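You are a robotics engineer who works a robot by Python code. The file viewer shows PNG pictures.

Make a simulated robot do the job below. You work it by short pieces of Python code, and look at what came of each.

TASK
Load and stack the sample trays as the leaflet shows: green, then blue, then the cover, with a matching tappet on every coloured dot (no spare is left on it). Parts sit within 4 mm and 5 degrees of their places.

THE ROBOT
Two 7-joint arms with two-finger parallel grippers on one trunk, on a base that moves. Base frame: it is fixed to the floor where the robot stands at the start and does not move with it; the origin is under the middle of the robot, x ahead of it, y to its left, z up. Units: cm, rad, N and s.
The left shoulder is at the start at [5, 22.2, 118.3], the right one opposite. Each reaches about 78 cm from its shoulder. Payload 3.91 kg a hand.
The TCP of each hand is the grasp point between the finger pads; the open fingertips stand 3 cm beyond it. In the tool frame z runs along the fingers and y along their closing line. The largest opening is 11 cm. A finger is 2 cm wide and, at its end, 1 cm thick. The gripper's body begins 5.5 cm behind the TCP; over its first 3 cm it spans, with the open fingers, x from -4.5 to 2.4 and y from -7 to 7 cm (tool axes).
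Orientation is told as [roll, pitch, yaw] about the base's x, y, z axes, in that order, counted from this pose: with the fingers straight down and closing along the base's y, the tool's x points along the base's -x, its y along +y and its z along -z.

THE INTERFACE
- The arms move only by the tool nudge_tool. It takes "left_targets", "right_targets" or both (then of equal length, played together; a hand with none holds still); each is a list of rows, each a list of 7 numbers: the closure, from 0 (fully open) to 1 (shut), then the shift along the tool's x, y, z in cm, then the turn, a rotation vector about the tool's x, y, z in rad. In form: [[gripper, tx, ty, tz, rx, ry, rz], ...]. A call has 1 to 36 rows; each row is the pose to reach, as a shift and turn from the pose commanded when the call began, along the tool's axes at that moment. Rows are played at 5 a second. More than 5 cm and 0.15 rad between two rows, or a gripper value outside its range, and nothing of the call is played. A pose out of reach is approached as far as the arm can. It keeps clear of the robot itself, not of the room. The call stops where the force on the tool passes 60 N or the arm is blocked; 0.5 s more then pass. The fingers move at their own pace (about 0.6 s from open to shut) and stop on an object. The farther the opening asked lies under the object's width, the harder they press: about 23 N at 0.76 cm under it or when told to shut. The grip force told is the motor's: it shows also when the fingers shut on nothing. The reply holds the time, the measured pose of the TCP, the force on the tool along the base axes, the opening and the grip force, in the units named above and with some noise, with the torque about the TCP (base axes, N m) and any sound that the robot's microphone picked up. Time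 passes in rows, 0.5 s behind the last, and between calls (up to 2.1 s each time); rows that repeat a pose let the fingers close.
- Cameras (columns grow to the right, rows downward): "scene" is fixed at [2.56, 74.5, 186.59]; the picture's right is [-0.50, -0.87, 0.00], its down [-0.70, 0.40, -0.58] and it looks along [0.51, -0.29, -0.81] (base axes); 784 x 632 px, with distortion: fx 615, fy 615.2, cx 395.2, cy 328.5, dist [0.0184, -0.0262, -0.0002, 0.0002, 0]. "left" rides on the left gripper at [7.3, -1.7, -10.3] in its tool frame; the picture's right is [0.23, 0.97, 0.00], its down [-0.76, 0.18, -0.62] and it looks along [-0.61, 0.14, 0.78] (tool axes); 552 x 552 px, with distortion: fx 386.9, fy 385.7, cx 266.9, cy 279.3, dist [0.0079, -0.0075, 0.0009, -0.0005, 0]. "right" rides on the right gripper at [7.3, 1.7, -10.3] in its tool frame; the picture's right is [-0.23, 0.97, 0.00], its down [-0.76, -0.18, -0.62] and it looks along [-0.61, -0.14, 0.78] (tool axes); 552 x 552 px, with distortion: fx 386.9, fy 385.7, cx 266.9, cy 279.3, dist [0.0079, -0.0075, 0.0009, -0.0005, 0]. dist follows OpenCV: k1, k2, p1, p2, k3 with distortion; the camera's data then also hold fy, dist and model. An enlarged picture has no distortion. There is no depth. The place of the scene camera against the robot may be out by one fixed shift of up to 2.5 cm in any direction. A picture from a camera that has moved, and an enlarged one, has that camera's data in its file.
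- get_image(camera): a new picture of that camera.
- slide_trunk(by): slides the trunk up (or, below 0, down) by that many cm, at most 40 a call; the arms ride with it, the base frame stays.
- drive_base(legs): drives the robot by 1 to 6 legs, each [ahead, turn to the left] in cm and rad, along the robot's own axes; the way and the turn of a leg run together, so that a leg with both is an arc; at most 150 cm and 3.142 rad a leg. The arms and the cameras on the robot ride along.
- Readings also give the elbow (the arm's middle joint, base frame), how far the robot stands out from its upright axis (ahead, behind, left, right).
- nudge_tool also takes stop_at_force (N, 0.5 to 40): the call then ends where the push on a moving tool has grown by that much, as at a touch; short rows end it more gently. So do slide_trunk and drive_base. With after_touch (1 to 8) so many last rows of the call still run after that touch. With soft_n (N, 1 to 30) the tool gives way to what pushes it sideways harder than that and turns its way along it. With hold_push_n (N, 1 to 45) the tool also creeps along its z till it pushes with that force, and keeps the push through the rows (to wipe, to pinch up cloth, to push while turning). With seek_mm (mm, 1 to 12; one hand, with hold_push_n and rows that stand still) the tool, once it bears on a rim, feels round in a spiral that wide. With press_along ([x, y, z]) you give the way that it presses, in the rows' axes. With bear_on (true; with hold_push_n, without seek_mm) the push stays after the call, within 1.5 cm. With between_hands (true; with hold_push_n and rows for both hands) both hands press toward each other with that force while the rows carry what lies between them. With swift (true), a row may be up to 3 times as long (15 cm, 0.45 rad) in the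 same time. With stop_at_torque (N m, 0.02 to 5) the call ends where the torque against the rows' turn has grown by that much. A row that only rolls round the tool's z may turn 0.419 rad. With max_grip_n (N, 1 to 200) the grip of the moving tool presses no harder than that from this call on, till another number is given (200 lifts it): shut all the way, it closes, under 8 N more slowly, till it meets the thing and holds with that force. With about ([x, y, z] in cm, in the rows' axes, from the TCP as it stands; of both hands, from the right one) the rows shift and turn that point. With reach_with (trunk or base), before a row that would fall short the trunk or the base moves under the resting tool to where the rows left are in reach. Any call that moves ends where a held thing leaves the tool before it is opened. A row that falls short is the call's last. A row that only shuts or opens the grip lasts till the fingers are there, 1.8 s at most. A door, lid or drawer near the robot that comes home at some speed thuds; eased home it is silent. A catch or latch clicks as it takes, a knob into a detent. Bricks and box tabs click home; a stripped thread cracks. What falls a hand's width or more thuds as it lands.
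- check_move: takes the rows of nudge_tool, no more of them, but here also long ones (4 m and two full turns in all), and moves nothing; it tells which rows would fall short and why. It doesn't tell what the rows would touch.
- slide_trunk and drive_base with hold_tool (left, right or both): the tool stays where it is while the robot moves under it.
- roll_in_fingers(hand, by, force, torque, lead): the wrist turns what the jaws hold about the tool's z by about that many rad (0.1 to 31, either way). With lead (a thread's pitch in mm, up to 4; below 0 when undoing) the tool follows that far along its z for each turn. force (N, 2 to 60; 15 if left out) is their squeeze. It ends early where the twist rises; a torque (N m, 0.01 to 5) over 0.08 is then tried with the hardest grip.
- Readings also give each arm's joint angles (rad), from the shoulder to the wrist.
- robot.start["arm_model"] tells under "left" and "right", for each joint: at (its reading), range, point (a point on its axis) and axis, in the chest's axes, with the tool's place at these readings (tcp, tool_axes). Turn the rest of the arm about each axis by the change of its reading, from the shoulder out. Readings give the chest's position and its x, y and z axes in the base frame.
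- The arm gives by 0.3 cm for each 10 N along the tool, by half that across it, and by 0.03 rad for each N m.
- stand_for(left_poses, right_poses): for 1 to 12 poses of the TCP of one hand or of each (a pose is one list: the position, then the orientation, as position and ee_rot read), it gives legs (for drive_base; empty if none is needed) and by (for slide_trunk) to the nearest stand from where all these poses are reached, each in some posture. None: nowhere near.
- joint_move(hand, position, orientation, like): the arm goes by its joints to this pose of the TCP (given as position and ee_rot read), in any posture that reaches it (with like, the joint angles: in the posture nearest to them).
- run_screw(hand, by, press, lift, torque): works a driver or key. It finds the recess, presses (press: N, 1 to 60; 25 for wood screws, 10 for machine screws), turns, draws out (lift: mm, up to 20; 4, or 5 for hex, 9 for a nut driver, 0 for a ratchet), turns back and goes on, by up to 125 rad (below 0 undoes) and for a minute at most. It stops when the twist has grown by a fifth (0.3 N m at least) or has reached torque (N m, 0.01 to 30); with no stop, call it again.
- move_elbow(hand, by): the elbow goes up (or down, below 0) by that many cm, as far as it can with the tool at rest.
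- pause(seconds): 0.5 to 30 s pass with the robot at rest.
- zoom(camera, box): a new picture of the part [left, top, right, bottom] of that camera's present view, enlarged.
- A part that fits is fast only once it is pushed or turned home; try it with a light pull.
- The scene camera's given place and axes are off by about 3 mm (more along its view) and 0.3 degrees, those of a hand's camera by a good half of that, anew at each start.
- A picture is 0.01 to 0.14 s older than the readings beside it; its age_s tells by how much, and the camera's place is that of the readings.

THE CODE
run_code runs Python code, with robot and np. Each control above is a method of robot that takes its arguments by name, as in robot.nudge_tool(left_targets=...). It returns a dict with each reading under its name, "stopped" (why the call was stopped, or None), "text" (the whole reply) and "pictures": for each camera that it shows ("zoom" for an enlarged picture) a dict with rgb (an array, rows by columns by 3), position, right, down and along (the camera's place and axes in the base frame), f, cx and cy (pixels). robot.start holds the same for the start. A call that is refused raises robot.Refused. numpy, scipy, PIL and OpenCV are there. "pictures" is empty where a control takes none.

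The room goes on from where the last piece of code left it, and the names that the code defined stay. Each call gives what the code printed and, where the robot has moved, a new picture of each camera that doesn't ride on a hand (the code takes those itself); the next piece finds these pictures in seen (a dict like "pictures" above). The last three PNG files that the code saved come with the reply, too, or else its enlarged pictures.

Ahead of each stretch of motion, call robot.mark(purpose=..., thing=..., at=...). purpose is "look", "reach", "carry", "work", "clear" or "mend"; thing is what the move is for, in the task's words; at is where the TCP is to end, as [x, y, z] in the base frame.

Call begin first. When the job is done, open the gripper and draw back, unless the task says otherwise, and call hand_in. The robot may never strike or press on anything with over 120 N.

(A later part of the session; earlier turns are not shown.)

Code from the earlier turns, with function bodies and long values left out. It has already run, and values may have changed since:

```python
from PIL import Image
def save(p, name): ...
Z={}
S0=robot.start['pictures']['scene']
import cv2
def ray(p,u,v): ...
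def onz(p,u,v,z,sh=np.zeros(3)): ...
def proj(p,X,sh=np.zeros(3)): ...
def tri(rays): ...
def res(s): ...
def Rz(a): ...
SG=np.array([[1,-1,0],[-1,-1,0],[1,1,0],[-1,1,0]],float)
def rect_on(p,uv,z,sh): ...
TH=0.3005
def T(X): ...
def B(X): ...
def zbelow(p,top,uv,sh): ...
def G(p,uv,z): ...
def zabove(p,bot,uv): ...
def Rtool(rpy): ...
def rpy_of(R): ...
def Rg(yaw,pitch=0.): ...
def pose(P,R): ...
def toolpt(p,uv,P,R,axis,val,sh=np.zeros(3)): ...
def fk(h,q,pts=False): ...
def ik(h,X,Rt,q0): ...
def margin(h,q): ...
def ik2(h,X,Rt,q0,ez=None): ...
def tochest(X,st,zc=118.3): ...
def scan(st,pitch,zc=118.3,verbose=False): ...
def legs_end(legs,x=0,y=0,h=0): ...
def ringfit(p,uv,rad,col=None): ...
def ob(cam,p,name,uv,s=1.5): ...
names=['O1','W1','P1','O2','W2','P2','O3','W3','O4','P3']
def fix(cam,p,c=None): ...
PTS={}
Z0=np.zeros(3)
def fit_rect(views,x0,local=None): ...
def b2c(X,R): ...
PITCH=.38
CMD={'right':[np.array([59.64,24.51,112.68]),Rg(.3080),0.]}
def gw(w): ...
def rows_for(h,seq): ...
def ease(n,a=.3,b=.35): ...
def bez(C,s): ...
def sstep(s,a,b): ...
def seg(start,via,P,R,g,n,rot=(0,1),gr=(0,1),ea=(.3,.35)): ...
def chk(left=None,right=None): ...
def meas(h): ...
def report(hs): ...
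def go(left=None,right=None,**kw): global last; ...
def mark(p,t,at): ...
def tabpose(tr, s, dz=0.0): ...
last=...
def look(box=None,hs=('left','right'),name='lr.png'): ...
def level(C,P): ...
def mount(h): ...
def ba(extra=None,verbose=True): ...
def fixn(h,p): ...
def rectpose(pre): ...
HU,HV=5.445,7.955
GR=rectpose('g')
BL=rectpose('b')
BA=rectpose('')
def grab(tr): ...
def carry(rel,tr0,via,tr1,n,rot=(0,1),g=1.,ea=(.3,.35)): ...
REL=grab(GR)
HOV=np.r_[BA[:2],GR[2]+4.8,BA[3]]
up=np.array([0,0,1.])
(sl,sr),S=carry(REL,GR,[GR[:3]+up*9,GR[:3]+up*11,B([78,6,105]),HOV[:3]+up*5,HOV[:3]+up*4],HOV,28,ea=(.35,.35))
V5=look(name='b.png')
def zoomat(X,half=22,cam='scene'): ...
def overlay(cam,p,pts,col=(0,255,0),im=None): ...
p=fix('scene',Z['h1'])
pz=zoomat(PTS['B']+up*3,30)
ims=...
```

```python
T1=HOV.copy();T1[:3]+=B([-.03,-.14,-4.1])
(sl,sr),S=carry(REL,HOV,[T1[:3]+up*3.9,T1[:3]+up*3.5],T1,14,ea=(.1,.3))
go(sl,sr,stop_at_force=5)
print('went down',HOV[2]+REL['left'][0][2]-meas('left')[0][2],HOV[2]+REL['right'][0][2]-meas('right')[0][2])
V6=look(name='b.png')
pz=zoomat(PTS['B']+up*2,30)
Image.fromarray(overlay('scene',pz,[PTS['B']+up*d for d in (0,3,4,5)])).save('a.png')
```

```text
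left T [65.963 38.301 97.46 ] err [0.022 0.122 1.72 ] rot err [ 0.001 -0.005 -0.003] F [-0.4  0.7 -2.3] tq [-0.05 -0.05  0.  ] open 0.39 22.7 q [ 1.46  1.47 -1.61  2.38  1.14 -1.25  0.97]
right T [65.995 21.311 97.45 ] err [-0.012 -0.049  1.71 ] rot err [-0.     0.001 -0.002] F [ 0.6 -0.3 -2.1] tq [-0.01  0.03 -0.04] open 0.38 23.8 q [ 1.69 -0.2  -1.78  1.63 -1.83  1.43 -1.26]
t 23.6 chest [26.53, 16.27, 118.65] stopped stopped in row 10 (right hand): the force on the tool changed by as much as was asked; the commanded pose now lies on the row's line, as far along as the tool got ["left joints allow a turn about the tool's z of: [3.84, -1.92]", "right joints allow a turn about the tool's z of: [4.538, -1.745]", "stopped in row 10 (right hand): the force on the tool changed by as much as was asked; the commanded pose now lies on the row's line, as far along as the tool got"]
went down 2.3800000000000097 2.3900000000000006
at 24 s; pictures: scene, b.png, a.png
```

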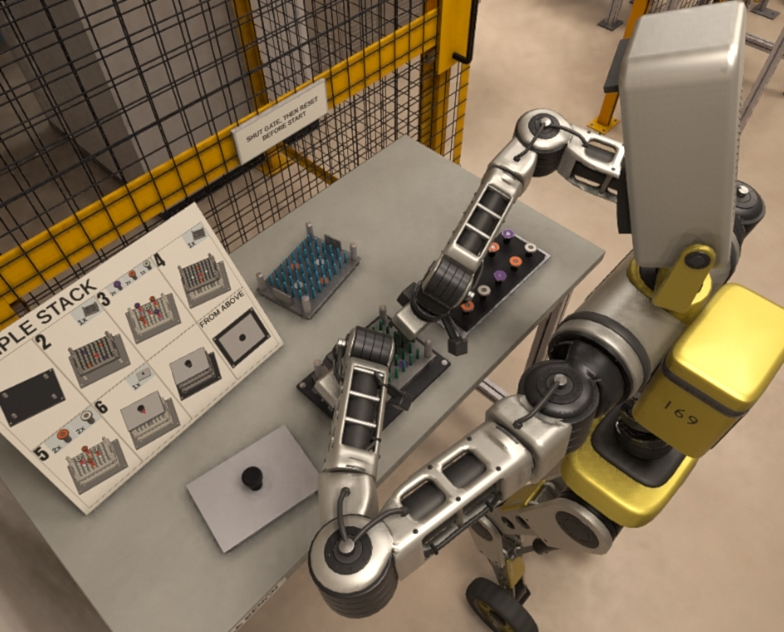

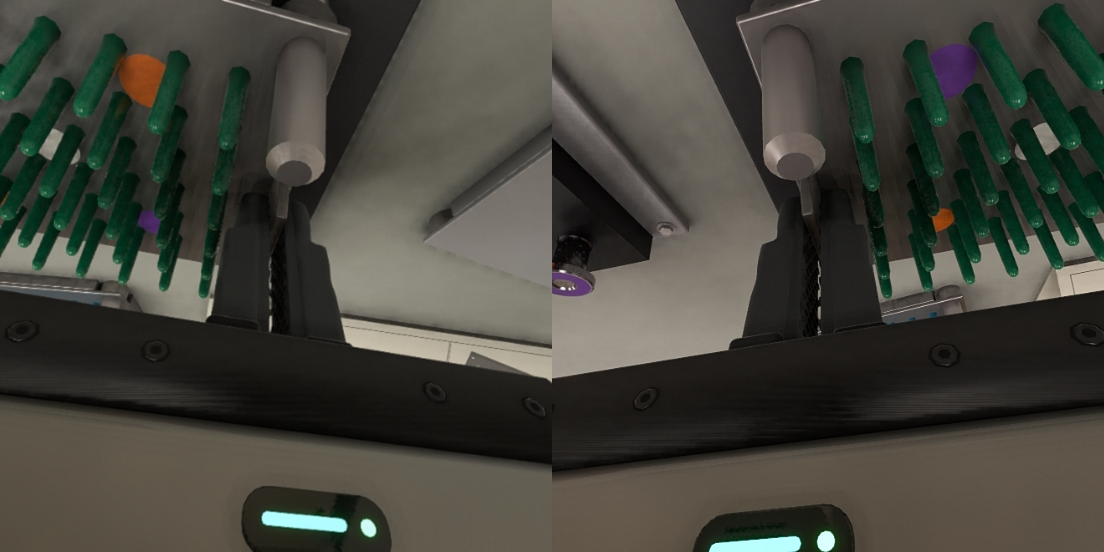

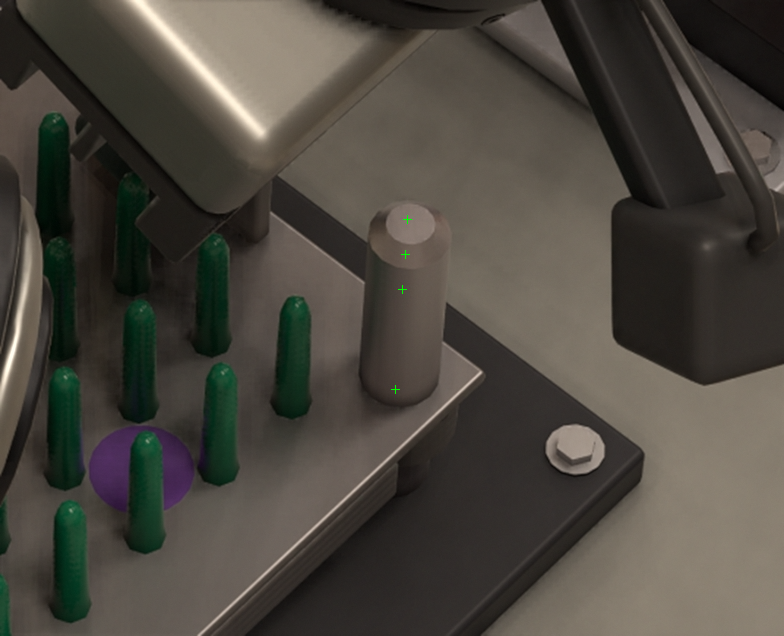

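```python
CMD['left'][0]=np.r_[sl[-1][0][:2],97.455];CMD['right'][0]=np.r_[sr[-1][0][:2],97.455]
PL,RL,_=CMD['left'];PR,RR,_=CMD['right']
RV=Rg(BA[3],0)
TOPZ=94.18;GD=0.7
def pickP(n): return np.r_[PTS[n][:2],TOPZ-GD+3]
hov=pickP('O1')+up*3.2
relL=[(PL-up*.08,RL,1.),(PL-up*.08,RL,gw(1.)),(PL-up*.08,RL,gw(1.))];relR=[(PR-up*.08,RR,1.),(PR-up*.08,RR,gw(1.)),(PR-up*.08,RR,gw(1.))]
mark('clear','green tray',PL+up*5)
a=seg(relL[-1],[],PL+up*4.5,RL,gw(1.),4,ea=(.7,0));b=seg(relR[-1],[],PR+up*4.5,RR,gw(1.),4,ea=(.7,0))
parkR=B([80,-28,109])
a2=seg(a[-1],[PL+up*10,B([63,25,108]),hov+up*7],hov,RV,gw(3.6),18,rot=(.1,.8),gr=(.2,.8),ea=(0,.4))
b2=seg(b[-1],[PR+up*11,B([72,5,110])],parkR,Rg(TH,PITCH),gw(1.),13,ea=(0,.35));b2+= [b2[-1]]*5
A_=relL+a+a2;B_=relR+b+b2
print([round(float(np.linalg.norm(x[0]-y[0])),1) for x,y in zip(A_,B_)])
chk(A_,B_)
```

```text
[16.8, 16.8, 16.8, 16.8, 16.8, 16.8, 16.8, 18.5, 21.0, 23.5, 26.1, 28.7, 31.3, 33.9, 36.5, 39.2, 41.7, 43.6, 44.5, 44.2, 42.8, 41.9, 41.5, 41.5, 41.5]
left_targets 25 max step 2.16 0.034
right_targets 25 max step 4.6 0.0
every row is in reach
at 24 s; pictures: scene
```

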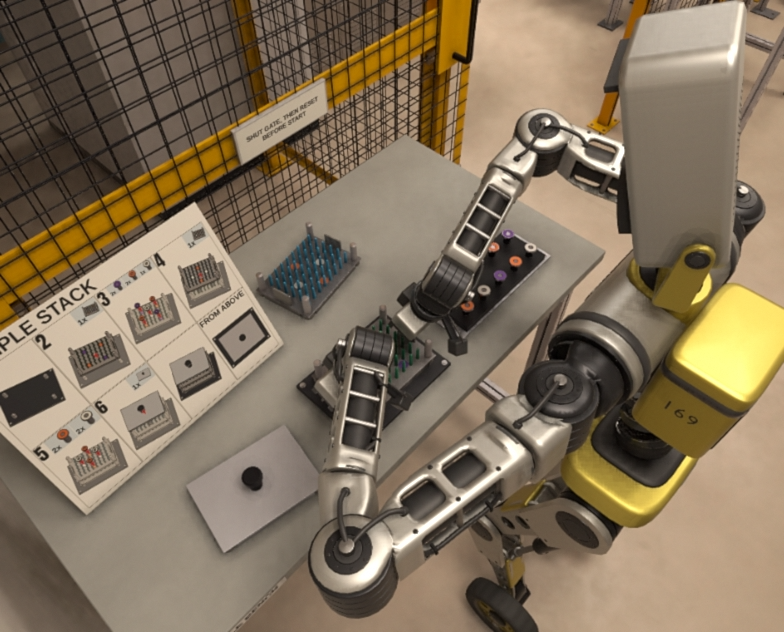

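```python
a=seg(relL[-1],[],PL+up*4.5,RL,gw(1.),4,ea=(.5,.3));b=seg(relR[-1],[],PR+up*4.5,RR,gw(1.),4,ea=(.5,.3))
go(relL+a,relR+b)
V7=look(name='b.png')
mark('reach','orange tappet',pickP('O1'))
a2=seg(CMD['left'],[PL+up*8,B([64,24,108]),hov+up*6],hov,RV,gw(3.6),16,rot=(.1,.8),gr=(.2,.8),ea=(.4,.3))
b2=seg(CMD['right'],[PR+up*9+B([0,-3,0]),B([72,5,110])],parkR,Rg(TH,PITCH),gw(1.),16,ea=(.15,.3))
print([round(float(np.linalg.norm(x[0]-y[0])),1) for x,y in zip(a2,b2)],[round(float(x[0][2]),1) for x in a2])
go(a2,b2)
V8=robot.zoom(camera='left',box=[110,0,470,360])['pictures']['zoom']
Image.fromarray(overlay('left',V8,[PTS[n] for n in names])).save('a.png')
Z['gs']=robot.zoom(camera='scene',box=[290,275,460,445])['pictures']['zoom']; save(Z['gs'],'c.png')
```

```text
left T [ 65.942  38.235 101.93 ] err [ 0.001  0.055 -0.025] rot err [-0.004  0.004 -0.002] F [-0.5  0.6  0.2] tq [ 0.03  0.01 -0.01] open 0.94 0.0 q [ 1.54  1.48 -1.5   2.38  1.3  -1.36  0.92]
right T [ 65.951  21.303 101.89 ] err [-0.056 -0.056 -0.065] rot err [-0.     0.001 -0.   ] F [0.6 0.6 0.3] tq [-0.02 -0.02  0.01] open 0.99 0.1 q [ 1.77 -0.18 -1.69  1.64 -1.75  1.5  -1.3 ]
t 25.6 chest [26.52, 16.25, 118.67] stopped None ["left joints allow a turn about the tool's z of: [3.84, -2.094]", "right joints allow a turn about the tool's z of: [4.538, -1.571]"]
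[18.2, 20.5, 22.5, 24.1, 25.4, 26.7, 28.0, 29.3, 30.7, 32.1, 33.6, 35.1, 36.8, 38.6, 40.3, 41.5] [102.5, 103.4, 104.2, 104.9, 105.4, 105.7, 105.9, 105.9, 105.8, 105.5, 105.0, 104.3, 103.2, 101.8, 100.5, 99.7]
left T [63.19   8.811 99.63 ] err [ 0.079  0.033 -0.05 ] rot err [0.005 0.    0.002] F [0.1 0.3 0.2] tq [ 0.01 -0.    0.01] open 3.57 0.1 q [ 1.59  0.32 -1.58  1.99  1.58 -1.57  1.67]
right T [ 80.013 -28.051 109.03 ] err [ 0.013 -0.051  0.03 ] rot err [0.002 0.001 0.004] F [ 0.6  0.2 -0.4] tq [ 0.02  0.03 -0.03] open 0.99 0.1 q [ 1.86  1.2  -1.67  1.74 -1.63  1.4  -2.59]
t 29.2 chest [26.47, 16.23, 118.39] stopped None ["left joints allow a turn about the tool's z of: [4.538, -1.222]", "right joints allow a turn about the tool's z of: [5.585, -0.349]"]
at 29 s; pictures: scene, b.png, a.png, c.png
```

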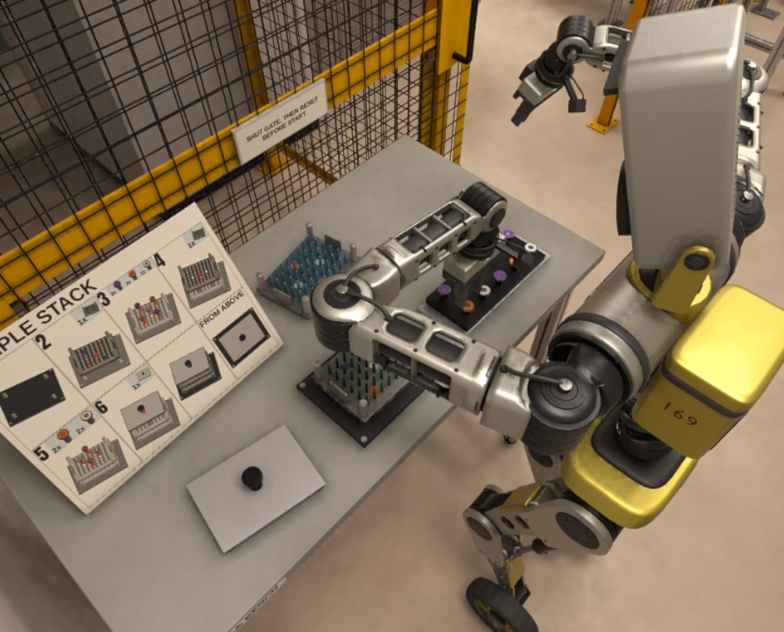

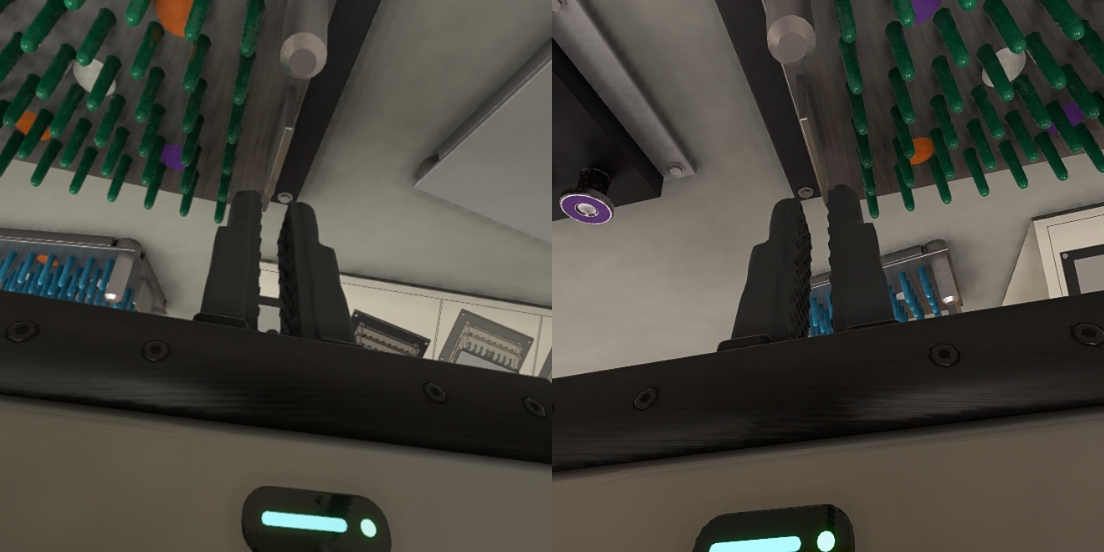

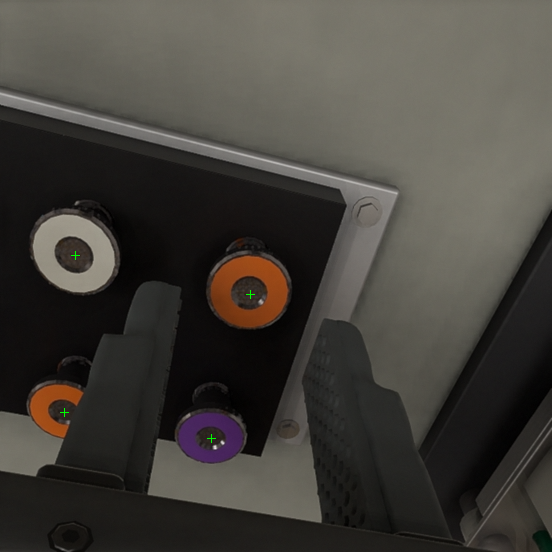

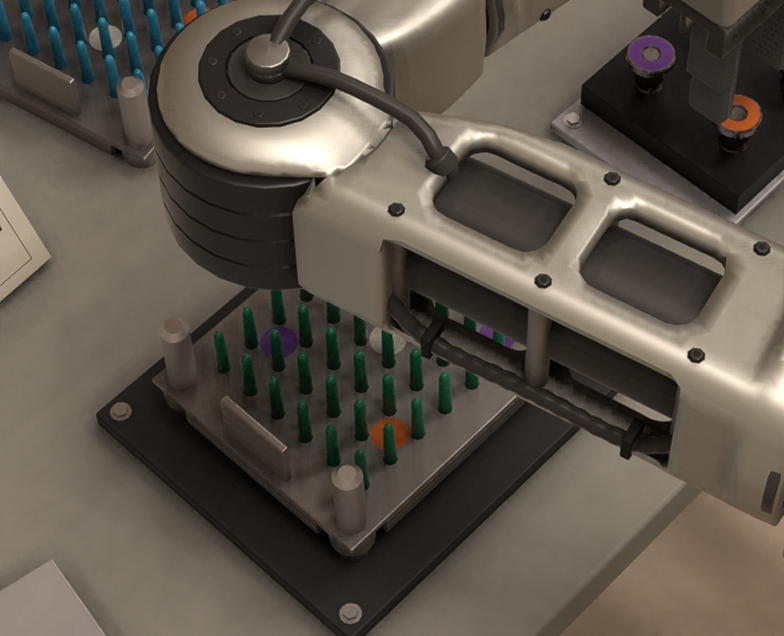

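```python
for n,uv,rad in (('O1',(249,291),40),('W1',(74,252),42),('P2',(211,436),27)):
    c,ax=ringfit(V8,uv,rad);print(n,c,ax);ob('left',V8,n,c,1.)
ob('left',V8,'rs1',(367,212));ob('left',V8,'rs2',(288,429))
for k,uv in dict(sD=(302,55),c=(284,198),cv0=(414,185)).items(): ob('left',V7['left'],k,uv)
for k,uv in dict(sB=(239,45),P2=(35,208),rs2=(125,171)).items(): ob('right',V7['right'],k,uv)
ob('scene',Z['gs'],'sD',(348,474))
ba(level,False)
for n in ['A','B','C','D','sD','O1','W1','P2','W2','cv0']: print(n,T(PTS[n]))
BA=rectpose('');print(T(BA[:3]),BA[3])
p=fixn('left',V8);P,R,_=CMD['left']
print('fingers',[toolpt(p,uv,P,R,0,1.0).round(2).tolist() for uv in [(181,287),(324,320)]],toolpt(p,(302,382),P,R,1,1.79),toolpt(p,(324,320),P,R,1,1.79))
print('tappet in tool',(PTS['O1']-P)@R)
zs=PTS['sD'][2];ps=fix('scene',Z['gs'])
print('post C',T(onz(ps,173,326,zs)-PTS['C']),'post B',T(onz(fixn('right',V7['right']),239,45,zs)-PTS['B']))
for uv in [(279,343),(390,433),(387,341)]: print('dot',(onz(ps,*uv,zs-4.42)-BA[:3])@Rz(BA[3]))
```

```text
O1 (248.9473114013672, 291.0010986328125) (70.4323959350586, 76.22498321533203)
W1 (73.36785125732422, 253.015380859375) (71.580322265625, 85.71549224853516)
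P2 (210.02569580078125, 437.541259765625) (50.275543212890625, 65.73870849609375)
{'scene': [0.4538, -1.2741, -1.9622, 0.0003, -0.0034, -0.002], 'left': [-0.0674, -0.0039, -0.3401, 0.0006, -0.0033, -0.0012], 'right': [0.0371, 0.0441, -0.0057, -0.0014, 0.0005, 0.0004]} cost 20.83930154212355
A [72.211 21.828 93.104]
B [61.333 21.787 93.108]
C [72.163 37.735 93.106]
D [61.298 37.652 93.108]
sD [61.209 37.673 97.878]
O1 [63.002  8.779 94.326]
W1 [63.02   3.783 94.326]
P2 [68.577  8.799 94.326]
W2 [ 63.019 -11.146  94.325]
cv0 [70.766 47.41  91.029]
[66.751 29.75  93.106] 0.304077045375919
fingers [[1.0, -1.94, 2.85], [1.0, 1.67, 2.73]] [-1.144  1.79   3.11 ] [0.796 1.79  3.154]
tappet in tool [0.109 0.002 5.354]
post C [ 0.04  -0.028  4.772] post B [-0.069  0.042  4.77 ]
dot [3.587 3.6   0.352]
dot [-3.562  3.534  0.352]
dot [-0.026  0.088  0.352]
at 29 s; pictures: none, as the robot has not moved
```

```python
TOPZ=94.28
OFF=B([-.05,.10,0])
def pickP(n): return np.r_[PTS[n][:2],TOPZ-GD+3]+OFF
Pp=pickP('O1')
s=seg(CMD['left'],[Pp+up*2],Pp,RV,gw(3.6),5,ea=(.3,.5))+[(Pp,RV,gw(3.6)),(Pp,RV,1.),(Pp,RV,1.)]
go(s)
def lookL(box=(160,90,380,310),name='a.png',pts=None):
    p=robot.zoom(camera='left',box=list(box))['pictures']['zoom']
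    Image.fromarray(overlay('left',p,pts) if pts is not None else p['rgb']).save(name);return p
V9=lookL(pts=[PTS['O1']])
pz=zoomat(PTS['O1'],22);save(pz,'b.png')
```

```text
left T [62.845  8.781 96.6  ] err [-0.107 -0.098  0.02 ] rot err [0.005 0.    0.002] F [-0.1 -0.1 -0.3] tq [-0.01 -0.02  0.  ] open 2.38 23.2 q [ 1.53  0.32 -1.63  1.99  1.51 -1.53  1.68]
t 31.4 chest [26.48, 16.22, 118.39] stopped None ["left joints allow a turn about the tool's z of: [4.538, -1.396]"]
at 31 s; pictures: scene, a.png, b.png
```

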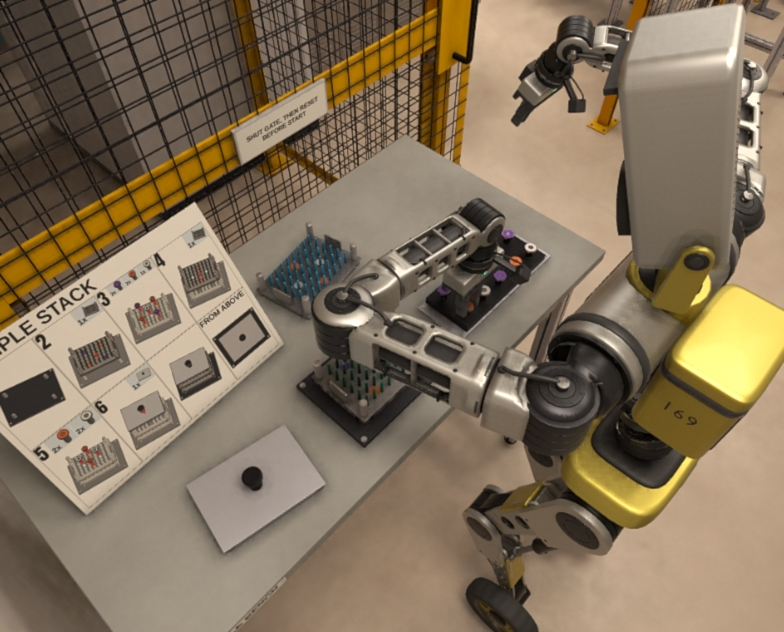

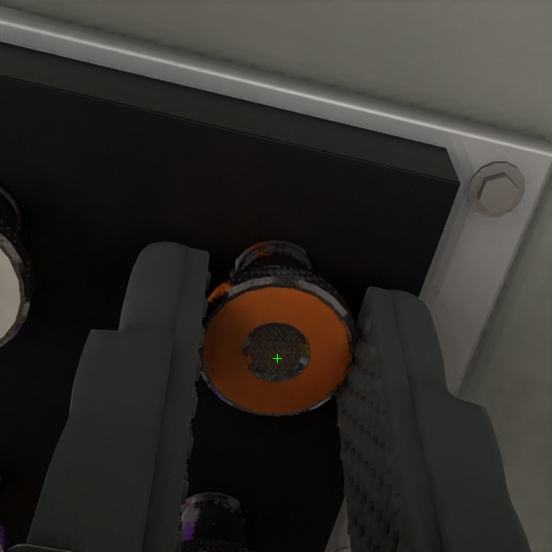

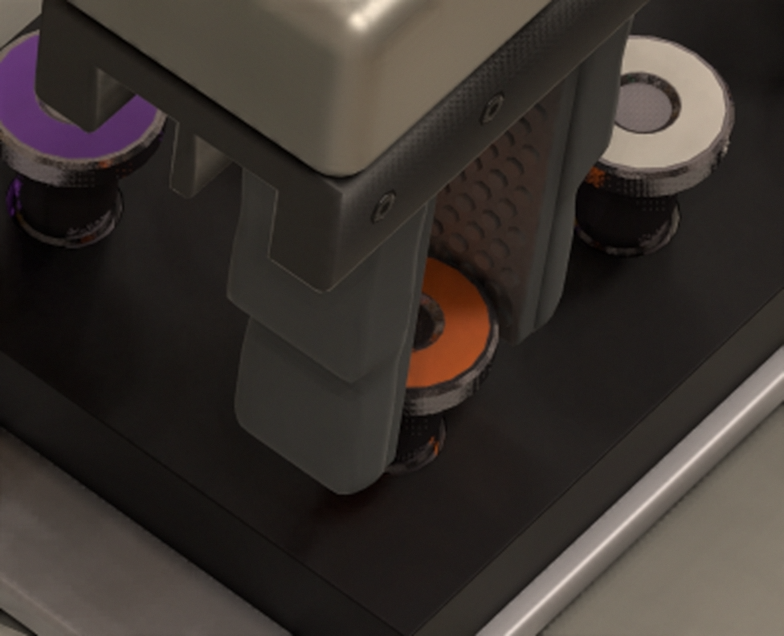

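```python
FL=zs-4.42;DP=3.575
def dotP(i,j,fl=None): return np.r_[BA[:2],FL if fl is None else fl]+Rz(BA[3])@[DP*i,DP*j,0]
D=dotP(1,-1);hov=np.r_[D[:2],103.6]+OFF
mark('carry','orange tappet',np.r_[hov[:2],FL+6.2])
P0=CMD['left'][0]
s=seg(CMD['left'],[P0+up*6,P0+up*10,P0+up*10,hov+up*3,hov+up*2],hov,RV,1.,15,ea=(.35,.35));print(np.array([T(x[0]) for x in s]).round(1).tolist())
go(s)
V10=lookL((140,40,400,300),pts=[D,D+up*3.03]+[D+up*3.03+Rz(BA[3])@[a*DP/4,b*DP/4,0] for a in (1,-1) for b in (1,-1)])
pz=zoomat(D+up*4,26);save(pz,'b.png')
```

```text
[[63.0, 8.9, 97.2], [63.0, 8.9, 98.4], [63.0, 8.9, 100.2], [63.1, 9.1, 102.2], [63.5, 10.1, 104.2], [64.2, 11.8, 105.3], [65.0, 13.8, 105.8], [65.9, 15.9, 106.0], [66.8, 18.0, 106.1], [67.6, 20.0, 106.0], [68.5, 22.1, 105.9], [69.3, 23.9, 105.6], [69.9, 25.5, 105.1], [70.3, 26.2, 104.2], [70.3, 26.3, 103.6]]
left T [ 70.137  26.298 103.48 ] err [-0.152  0.01  -0.12 ] rot err [ 0.002 -0.001  0.001] F [-0.   0.3 -0.3] tq [-0.01  0.01 -0.01] open 2.38 23.1 q [ 1.62  0.85 -1.47  1.97  1.65 -1.69  1.13]
t 34.8 chest [26.48, 16.3, 118.09] stopped None ["left joints allow a turn about the tool's z of: [4.014, -1.92]"]
at 35 s; pictures: scene, a.png, b.png
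```

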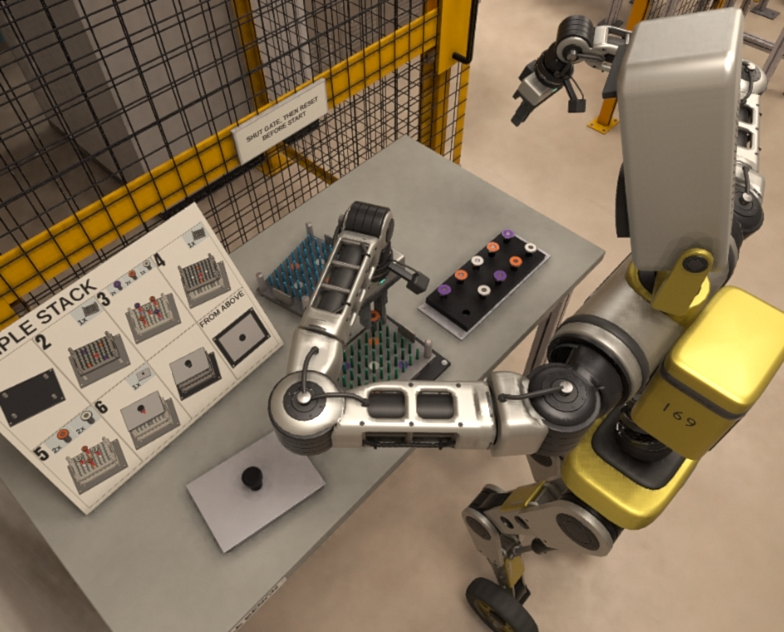

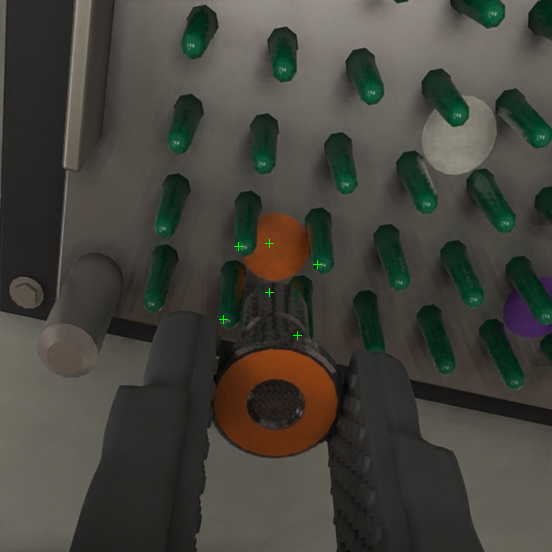

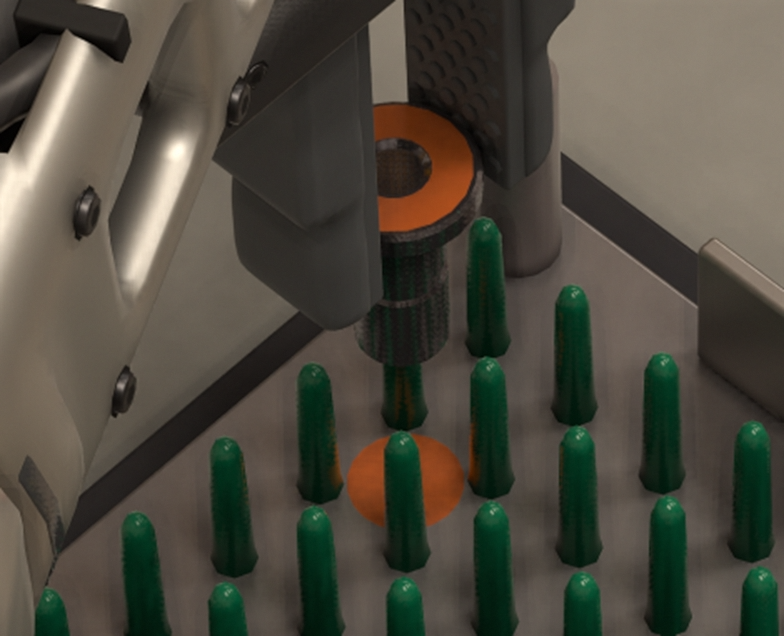

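```python
p=fix('left',V10);ps=fix('scene',pz)
c,ax=ringfit(V10,(276,402),60);print(c,ax)
hz=CMD['left'][0][2]-2.3-.04
H=onz(p,*c,hz);Dm=onz(p,276,247,FL)
print('left cam: head',T(H),'dot',T(Dm),'diff',T(Dm-H))
Hs=onz(ps,400,168,hz);Ds=onz(ps,405,482,FL);print('scene: head',T(Hs),'dot',T(Ds),'diff',T(Ds-Hs))
print('tri head',T(tri([ray(p,*c),ray(ps,400,168)])[0]),'tri dot',T(tri([ray(p,276,247),ray(ps,405,482)])[0]))
print('length',hz-zbelow(ps,Hs,(402,326),Z0),'stem dia',np.linalg.norm(onz(ps,355,326,hz-3.6)-onz(ps,449,326,hz-3.6)))
c9,_=ringfit(V9,(276,352),70);p9=robot.zoom(camera='left',box=[160,90,380,310])['pictures']['zoom'];print(c9,ringfit(p9,(276,352),70))
HREF=np.array(c9)
```

```text
(276.9781494140625, 401.9990539550781) (107.29342651367188, 117.67240905761719)
left cam: head [ 70.311  26.342 101.26 ] dot [70.403 26.393 93.458] diff [ 0.092  0.051 -7.802]
scene: head [ 70.25   26.034 101.26 ] dot [70.377 26.14  93.458] diff [ 0.126  0.106 -7.802]
tri head [ 70.013  26.271 101.731] tri dot [70.205 26.342 93.884]
length 3.79685401920095 stem dia 1.3568584070857488
(279.9211730957031, 349.86676025390625) ((276.79962158203125, 349.6902160644531), (126.54551696777344, 140.4011993408203))
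at 35 s; pictures: 088_zoom.png
```

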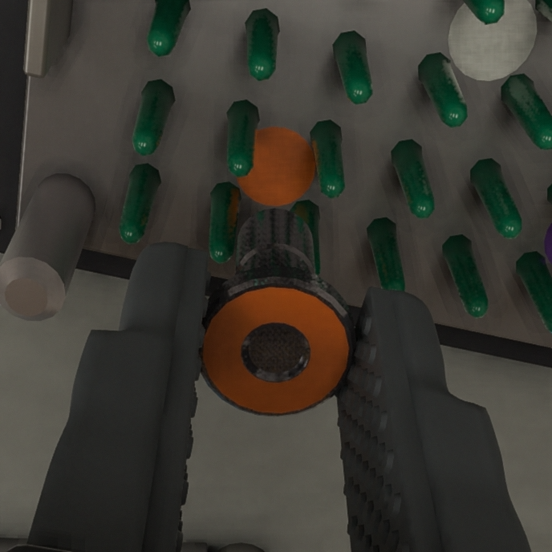

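```python
Pd=np.r_[hov[:2],99.25]+B([.1,.08,0])
s=seg(CMD['left'],[Pd+up*4.1,Pd+up*3.5],Pd,RV,1.,10,ea=(.1,.4))
go(s,stop_at_force=3)
CMD['left'][0][:2]=Pd[:2]
V11=lookL(pts=[D+up*3.8])
print(ringfit(V11,(276,352),70))
pz=zoomat(D+up*3,26);save(pz,'b.png')
```

```text
left T [70.303 26.226 99.66 ] err [-0.086 -0.143  0.41 ] rot err [ 0.002 -0.001  0.001] F [-0.1  0.6  0.2] tq [-0.01 -0.05  0.03] open 2.38 23.0 q [ 1.54  0.85 -1.51  1.97  1.56 -1.62  1.12]
t 37.4 chest [26.47, 16.3, 118.09] stopped stopped in row 10 (left hand): the force on the tool changed by as much as was asked; the commanded pose now lies on the row's line, as far along as the tool got ["left joints allow a turn about the tool's z of: [4.014, -1.745]", "stopped in row 10 (left hand): the force on the tool changed by as much as was asked; the commanded pose now lies on the row's line, as far along as the tool got"]
((277.5887145996094, 349.8164978027344), (126.83657836914062, 138.40625))
at 37 s; pictures: scene, a.png, b.png
```

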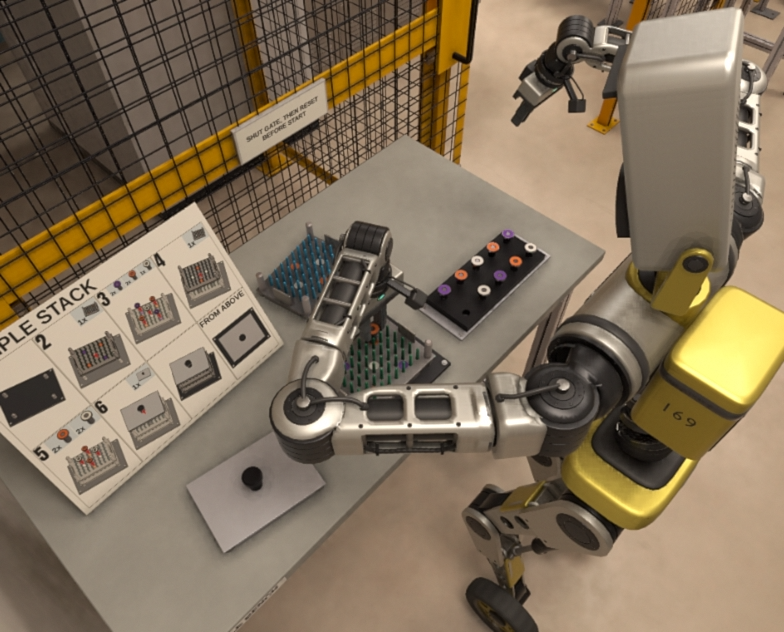

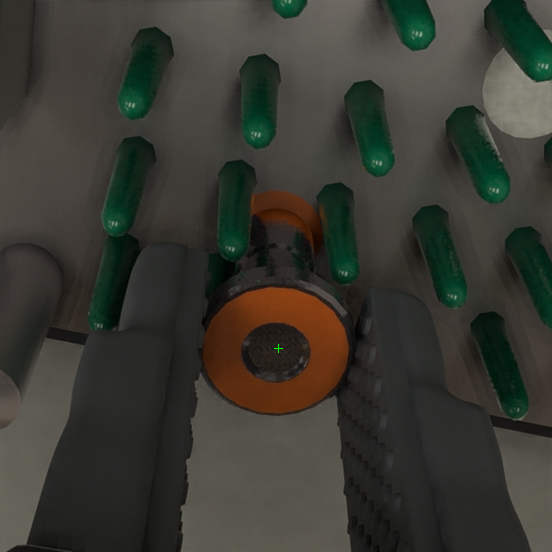

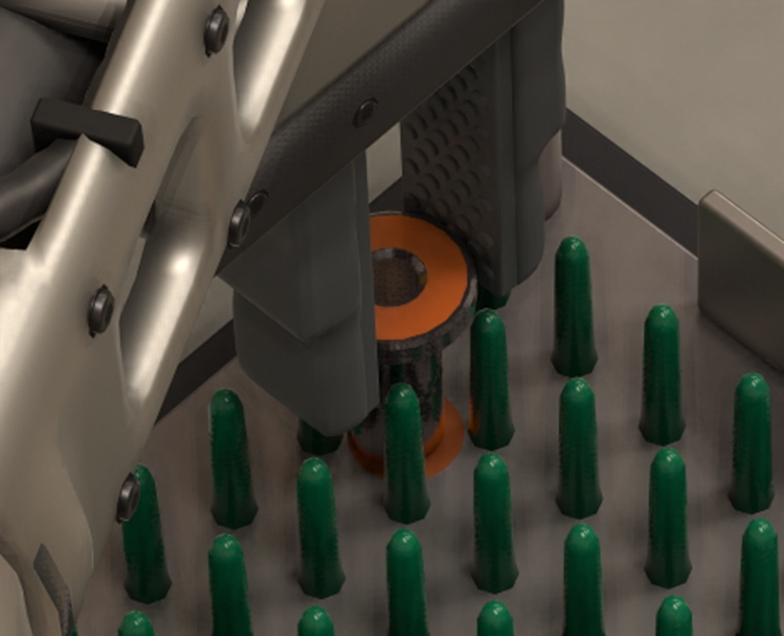

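```python
ZSEAT=99.6
def release(thing,rise=3.0):
    P,R,_=CMD['left'];mark('clear',thing,P+up*rise)
    s=[(P,R,gw(3.3)),(P,R,gw(3.3))];s+=seg(s[-1],[],P+up*rise,R,gw(3.3),3,ea=(.5,.3))
    go(s);return lookL((140,40,400,300),'a.png')
def fetch(n,thing,zc):
    Pp=pickP(n);P0=CMD['left'][0];mark('reach',thing,Pp)
    via=[np.r_[P0[:2],max(zc,P0[2])+1.5],np.r_[(P0[:2]*.35+Pp[:2]*.65),zc+2],np.r_[Pp[:2],zc+1],np.r_[Pp[:2],zc-1],Pp+up*3]
    L=bez([P0]+via+[Pp],np.array([1.]))[1];n_=int(np.ceil(L/2.3))+2
    s=seg(CMD['left'],via,Pp,RV,gw(3.6),n_,gr=(0,.5),ea=(.25,.45))
    s+=[(Pp,RV,gw(3.6)),(Pp,RV,1.),(Pp,RV,1.)]
    return s
def show(s): print(np.array([T(x[0]) for x in s]).round(1).tolist())
Va=release('orange tappet')
s=fetch('P2','purple tappet',103);show(s);chk(s)
```

```text
left T [ 70.35   26.378 102.71 ] err [-0.038  0.01   0.05 ] rot err [ 0.002 -0.001  0.001] F [ 0.1  0.8 -0.2] tq [-0.01 -0.03  0.  ] open 3.29 0.1 q [ 1.58  0.85 -1.46  1.97  1.62 -1.68  1.12]
t 39.0 chest [26.47, 16.3, 118.09] stopped None ["left joints allow a turn about the tool's z of: [4.014, -1.92]"]
[[70.3, 25.7, 103.3], [70.1, 23.8, 103.8], [69.9, 21.4, 104.1], [69.6, 19.1, 104.2], [69.4, 16.7, 104.1], [69.1, 14.3, 103.8], [68.9, 12.1, 103.2], [68.7, 10.1, 102.0], [68.5, 9.1, 100.1], [68.5, 8.9, 98.4], [68.5, 8.9, 97.2], [68.5, 8.9, 96.6], [68.5, 8.9, 96.6], [68.5, 8.9, 96.6], [68.5, 8.9, 96.6]]
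left_targets 15 max step 2.38 0.0
every row is in reach
at 39 s; pictures: scene, a.png
```

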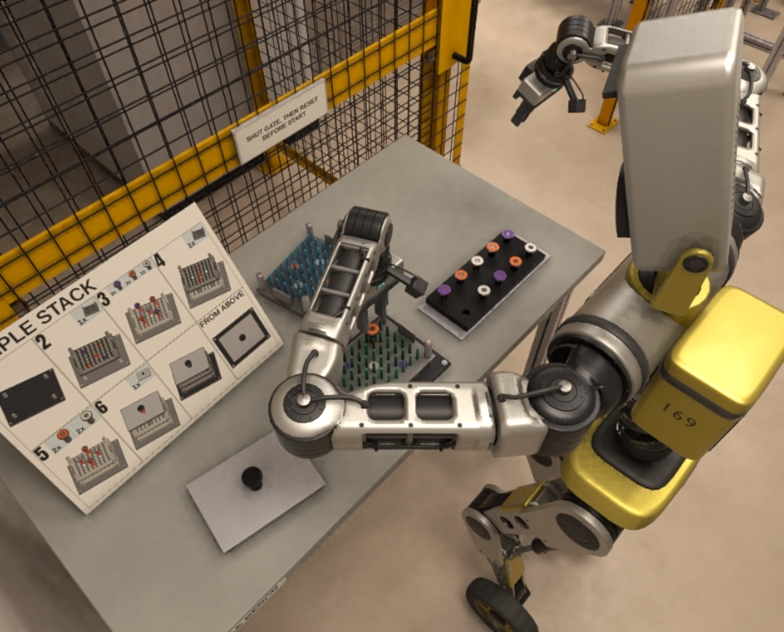

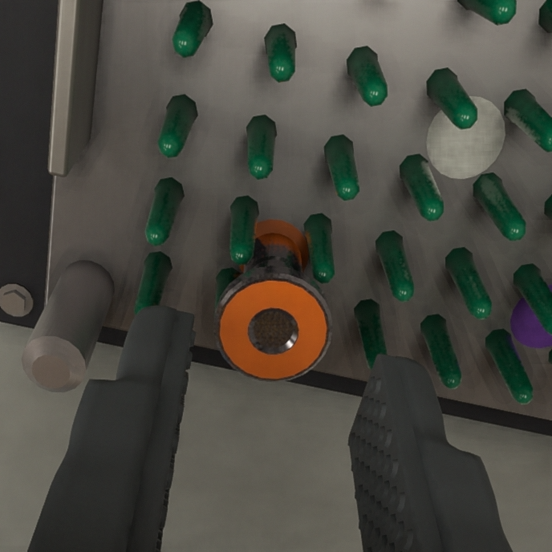

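```python
def held(name='b.png'):
    p=lookL(name=name);c,ax=ringfit(p,(276,352),70)
    pf=fix('left',p);z=pf['position'][2]-12.75
    d=onz(pf,*c,z)-onz(pf,*HREF,z);print('head in picture',np.round(c,1),np.round(ax,0),'offset in hand',T(d));return d
HREF=np.array([277.,349.7])
go(s);dh=held()
OFFP=B([.05,.08,0])
def bring(i,j,thing,fl,zc):
    D=dotP(i,j,fl);hov=np.r_[D[:2],fl+9.9]+OFFP-np.r_[dh[:2],0];P0=CMD['left'][0]
    mark('carry',thing,np.r_[hov[:2],fl+6.15])
    via=[P0+up*6,np.r_[P0[:2],zc+1],np.r_[P0[:2],zc+1.5],np.r_[hov[:2],zc+1],np.r_[hov[:2],zc]]
    L=bez([P0]+via+[hov],np.array([1.]))[1];n_=int(np.ceil(L/2.3))+3
    return seg(CMD['left'],via,hov,RV,1.,n_,ea=(.35,.35)),D
def finddot(p,D,rad=.86):
    pf=fix('left',p);g=np.arange(-1.6,1.601,.025);X,Y=np.meshgrid(g,g,indexing='ij')
    uv=proj(pf,D+B(np.stack([X.ravel(),Y.ravel(),0*X.ravel()],1))).reshape(len(g),len(g),2).astype(np.float32)
    im=cv2.remap(p['rgb'],uv[...,0],uv[...,1],cv2.INTER_LINEAR).astype(np.float32)
    r=np.hypot(X,Y);ref=np.median(im[r<.4],0);ring=im[(r>1.15)&(r<1.5)&(X<.3)]
    sat=(ring.max(1)-ring.min(1))/ring.max(1);flo=np.median(ring[sat<.25],0)
    sc=np.linalg.norm(ref-flo);a=np.linalg.norm(im-ref,axis=2)<.42*sc;b=np.linalg.norm(im-flo,axis=2)<.42*sc
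    best=[]
    for du in np.arange(-.5,.51,.025):
        for dv in np.arange(-.5,.51,.025):
            rr=np.hypot(X-du,Y-dv);best.append(((a&(rr>rad)).sum()+(b&(rr<rad)).sum(),du,dv))
    best.sort();k=np.array([x for x in best if x[0]<=best[0][0]+6]);return D+B([k[:,1].mean(),k[:,2].mean(),0]),best[0][0]
def aim(D,name='c.png'):
    p=robot.zoom(camera='left',box=[140,40,400,300])['pictures']['zoom'];pf=fix('left',p)
    c,ax=ringfit(p,(276,402),60);H=onz(pf,*c,CMD['left'][0][2]-2.34);Dm,cost=finddot(p,D)
    Image.fromarray(overlay('left',p,[np.r_[H[:2],D[2]]],(255,255,0),overlay('left',p,[Dm]))).save(name)
    print('head',np.round(c,1),np.round(ax),'dot-head',T(Dm-H),'dot-model',T(Dm-D),cost);return np.r_[(Dm-H)[:2],0]
print('test on first',T(finddot(V10,dotP(1,-1))[0]))
if 2.2<last['left_opening']<2.55 and np.linalg.norm(dh)<.4:
    s,D=bring(1,1,'purple tappet',FL,105.5);show(s);go(s);dd=aim(D)
```

```text
left T [68.358  8.937 96.54 ] err [-0.169  0.037 -0.04 ] rot err [0.005 0.003 0.004] F [ 0.2 -1.2 -0.2] tq [-0.01 -0.02 -0.02] open 2.37 23.5 q [ 1.51  0.31 -1.57  1.79  1.51 -1.57  1.48]
t 42.4 chest [26.52, 16.18, 117.45] stopped None ["left joints allow a turn about the tool's z of: [4.363, -1.571]"]
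head in picture [280.2 354.5] [128. 138.] offset in hand [0.071 0.068 0.   ]
test on first [70.431 26.372 93.458]
[[68.5, 8.9, 97.2], [68.5, 8.9, 98.2], [68.5, 8.9, 99.8], [68.5, 9.1, 101.7], [68.6, 10.0, 103.6], [68.7, 11.8, 104.9], [68.9, 13.9, 105.5], [69.0, 16.1, 105.9], [69.2, 18.3, 106.1], [69.4, 20.5, 106.1], [69.5, 22.8, 106.1], [69.7, 25.0, 106.0], [69.9, 27.2, 105.9], [70.0, 29.3, 105.6], [70.1, 31.2, 105.3], [70.2, 32.6, 104.7], [70.3, 33.3, 103.9], [70.3, 33.4, 103.4]]
left T [ 70.324  33.286 103.32 ] err [ 0.031 -0.064 -0.038] rot err [0.002 0.    0.002] F [-0.2 -1.1 -0.5] tq [-0.02  0.01  0.02] open 2.37 22.5 q [ 1.57  1.04 -1.42  1.96  1.63 -1.71  0.93]
t 46.4 chest [26.44, 16.19, 117.92] stopped None ["left joints allow a turn about the tool's z of: [3.84, -2.094]"]
head [276.9 406.8] [109. 117.] dot-head [-0.135  0.171 -7.56 ] dot-model [-0.012  0.225  0.   ] 9
at 46 s; pictures: scene, b.png, c.png
```

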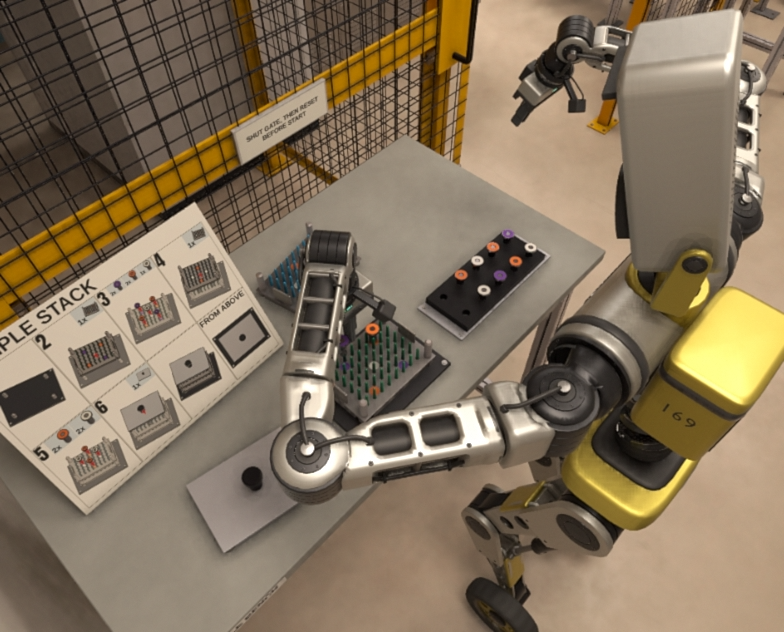

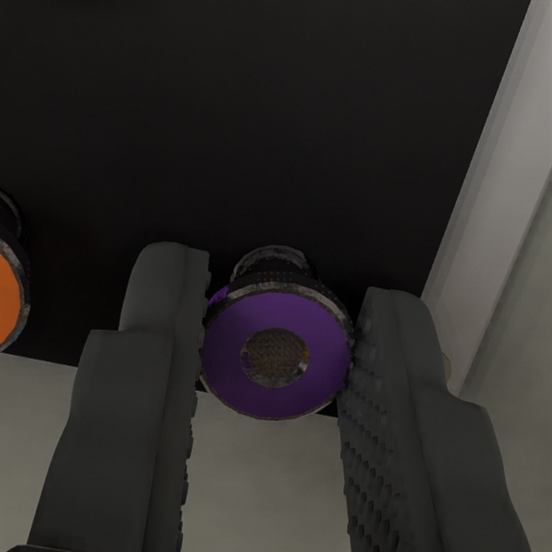

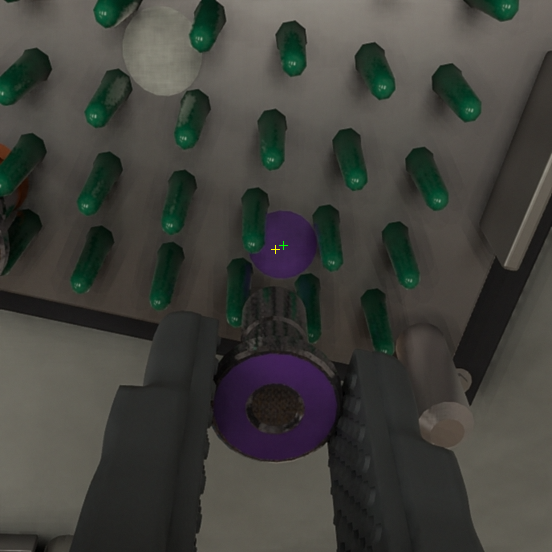

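```python
BIAS=B([0.02,-.06,0])
def insert(dd,fl):
    P0=CMD['left'][0];Pd=np.r_[P0[:2],fl+5.85]+dd+BIAS
    s=seg(CMD['left'],[np.r_[Pd[:2],P0[2]-.2],Pd+up*3.3],Pd,RV,1.,9,ea=(.1,.35))
    go(s,stop_at_force=3);CMD['left'][0][:2]=Pd[:2]
    z=meas('left')[0][2]-fl;print('TCP above floor',round(z,2));return z<6.45
ok=insert(dd,FL)
if ok:
    Va=release('purple tappet')
    s=fetch('W1','white tappet',103);go(s);dh=held();dh=B([T(dh)[0],0,0])
    if 2.2<last['left_opening']<2.55 and np.linalg.norm(dh)<.4:
        s,D=bring(0,0,'white tappet',FL,105.5);show(s);go(s);dd=aim(D)
```

```text
left T [70.246 33.373 99.64 ] err [ 0.068 -0.088  0.332] rot err [0.002 0.    0.002] F [-0.2  1.   0.3] tq [0.02 0.04 0.02] open 2.37 23.1 q [ 1.51  1.06 -1.48  1.98  1.56 -1.62  0.92]
t 48.9 chest [26.43, 16.16, 117.88] stopped stopped in row 9 (left hand): the force on the tool changed by as much as was asked; the commanded pose now lies on the row's line, as far along as the tool got ["left joints allow a turn about the tool's z of: [3.84, -2.094]", "stopped in row 9 (left hand): the force on the tool changed by as much as was asked; the commanded pose now lies on the row's line, as far along as the tool got"]
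TCP above floor 6.18
left T [ 70.253  33.193 102.54 ] err [ 0.075 -0.268 -0.1  ] rot err [0.002 0.    0.002] F [-0.4  0.7  0. ] tq [-0.01 -0.02 -0.04] open 3.29 0.1 q [ 1.56  1.05 -1.44  1.98  1.62 -1.69  0.93]
t 50.7 chest [26.44, 16.16, 117.88] stopped None ["left joints allow a turn about the tool's z of: [3.84, -2.094]"]
left T [63.084  3.808 96.57 ] err [ 0.114 -0.075 -0.01 ] rot err [-0.002 -0.005  0.004] F [ 0.1  0.4 -0.3] tq [0.01 0.02 0.02] open 2.39 22.7 q [ 1.5   0.15 -1.59  1.86  1.49 -1.56  1.71]
t 55.3 chest [26.51, 16.22, 118.09] stopped None ["left joints allow a turn about the tool's z of: [4.712, -1.222]"]
head in picture [284.1 353.4] [117. 130.] offset in hand [0.039 0.121 0.   ]
[[63.0, 3.9, 97.2], [63.0, 3.9, 98.3], [63.0, 3.9, 99.9], [63.0, 4.2, 101.9], [63.2, 5.2, 103.8], [63.5, 7.2, 105.0], [63.8, 9.5, 105.6], [64.1, 11.8, 105.9], [64.5, 14.1, 106.1], [64.8, 16.4, 106.1], [65.1, 18.7, 106.1], [65.5, 21.1, 106.0], [65.8, 23.4, 105.9], [66.1, 25.6, 105.6], [66.4, 27.5, 105.3], [66.6, 29.0, 104.8], [66.8, 29.8, 104.0], [66.8, 29.8, 103.4]]
left T [ 66.768  29.886 103.17 ] err [ 0.006  0.056 -0.188] rot err [0.003 0.003 0.004] F [-0.3 -0.4 -0.5] tq [ 0.02 -0.01  0.01] open 2.39 22.6 q [ 1.53  1.01 -1.38  2.12  1.64 -1.72  1.11]
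t 59.3 chest [26.52, 16.17, 117.98] stopped None ["left joints allow a turn about the tool's z of: [4.014, -1.92]"]
head [277.1 406.3] [102. 120.] dot-head [-0.058  0.053 -7.56 ] dot-model [0.05  0.238 0.   ] 439
at 59 s; pictures: scene, a.png, b.png, c.png
```

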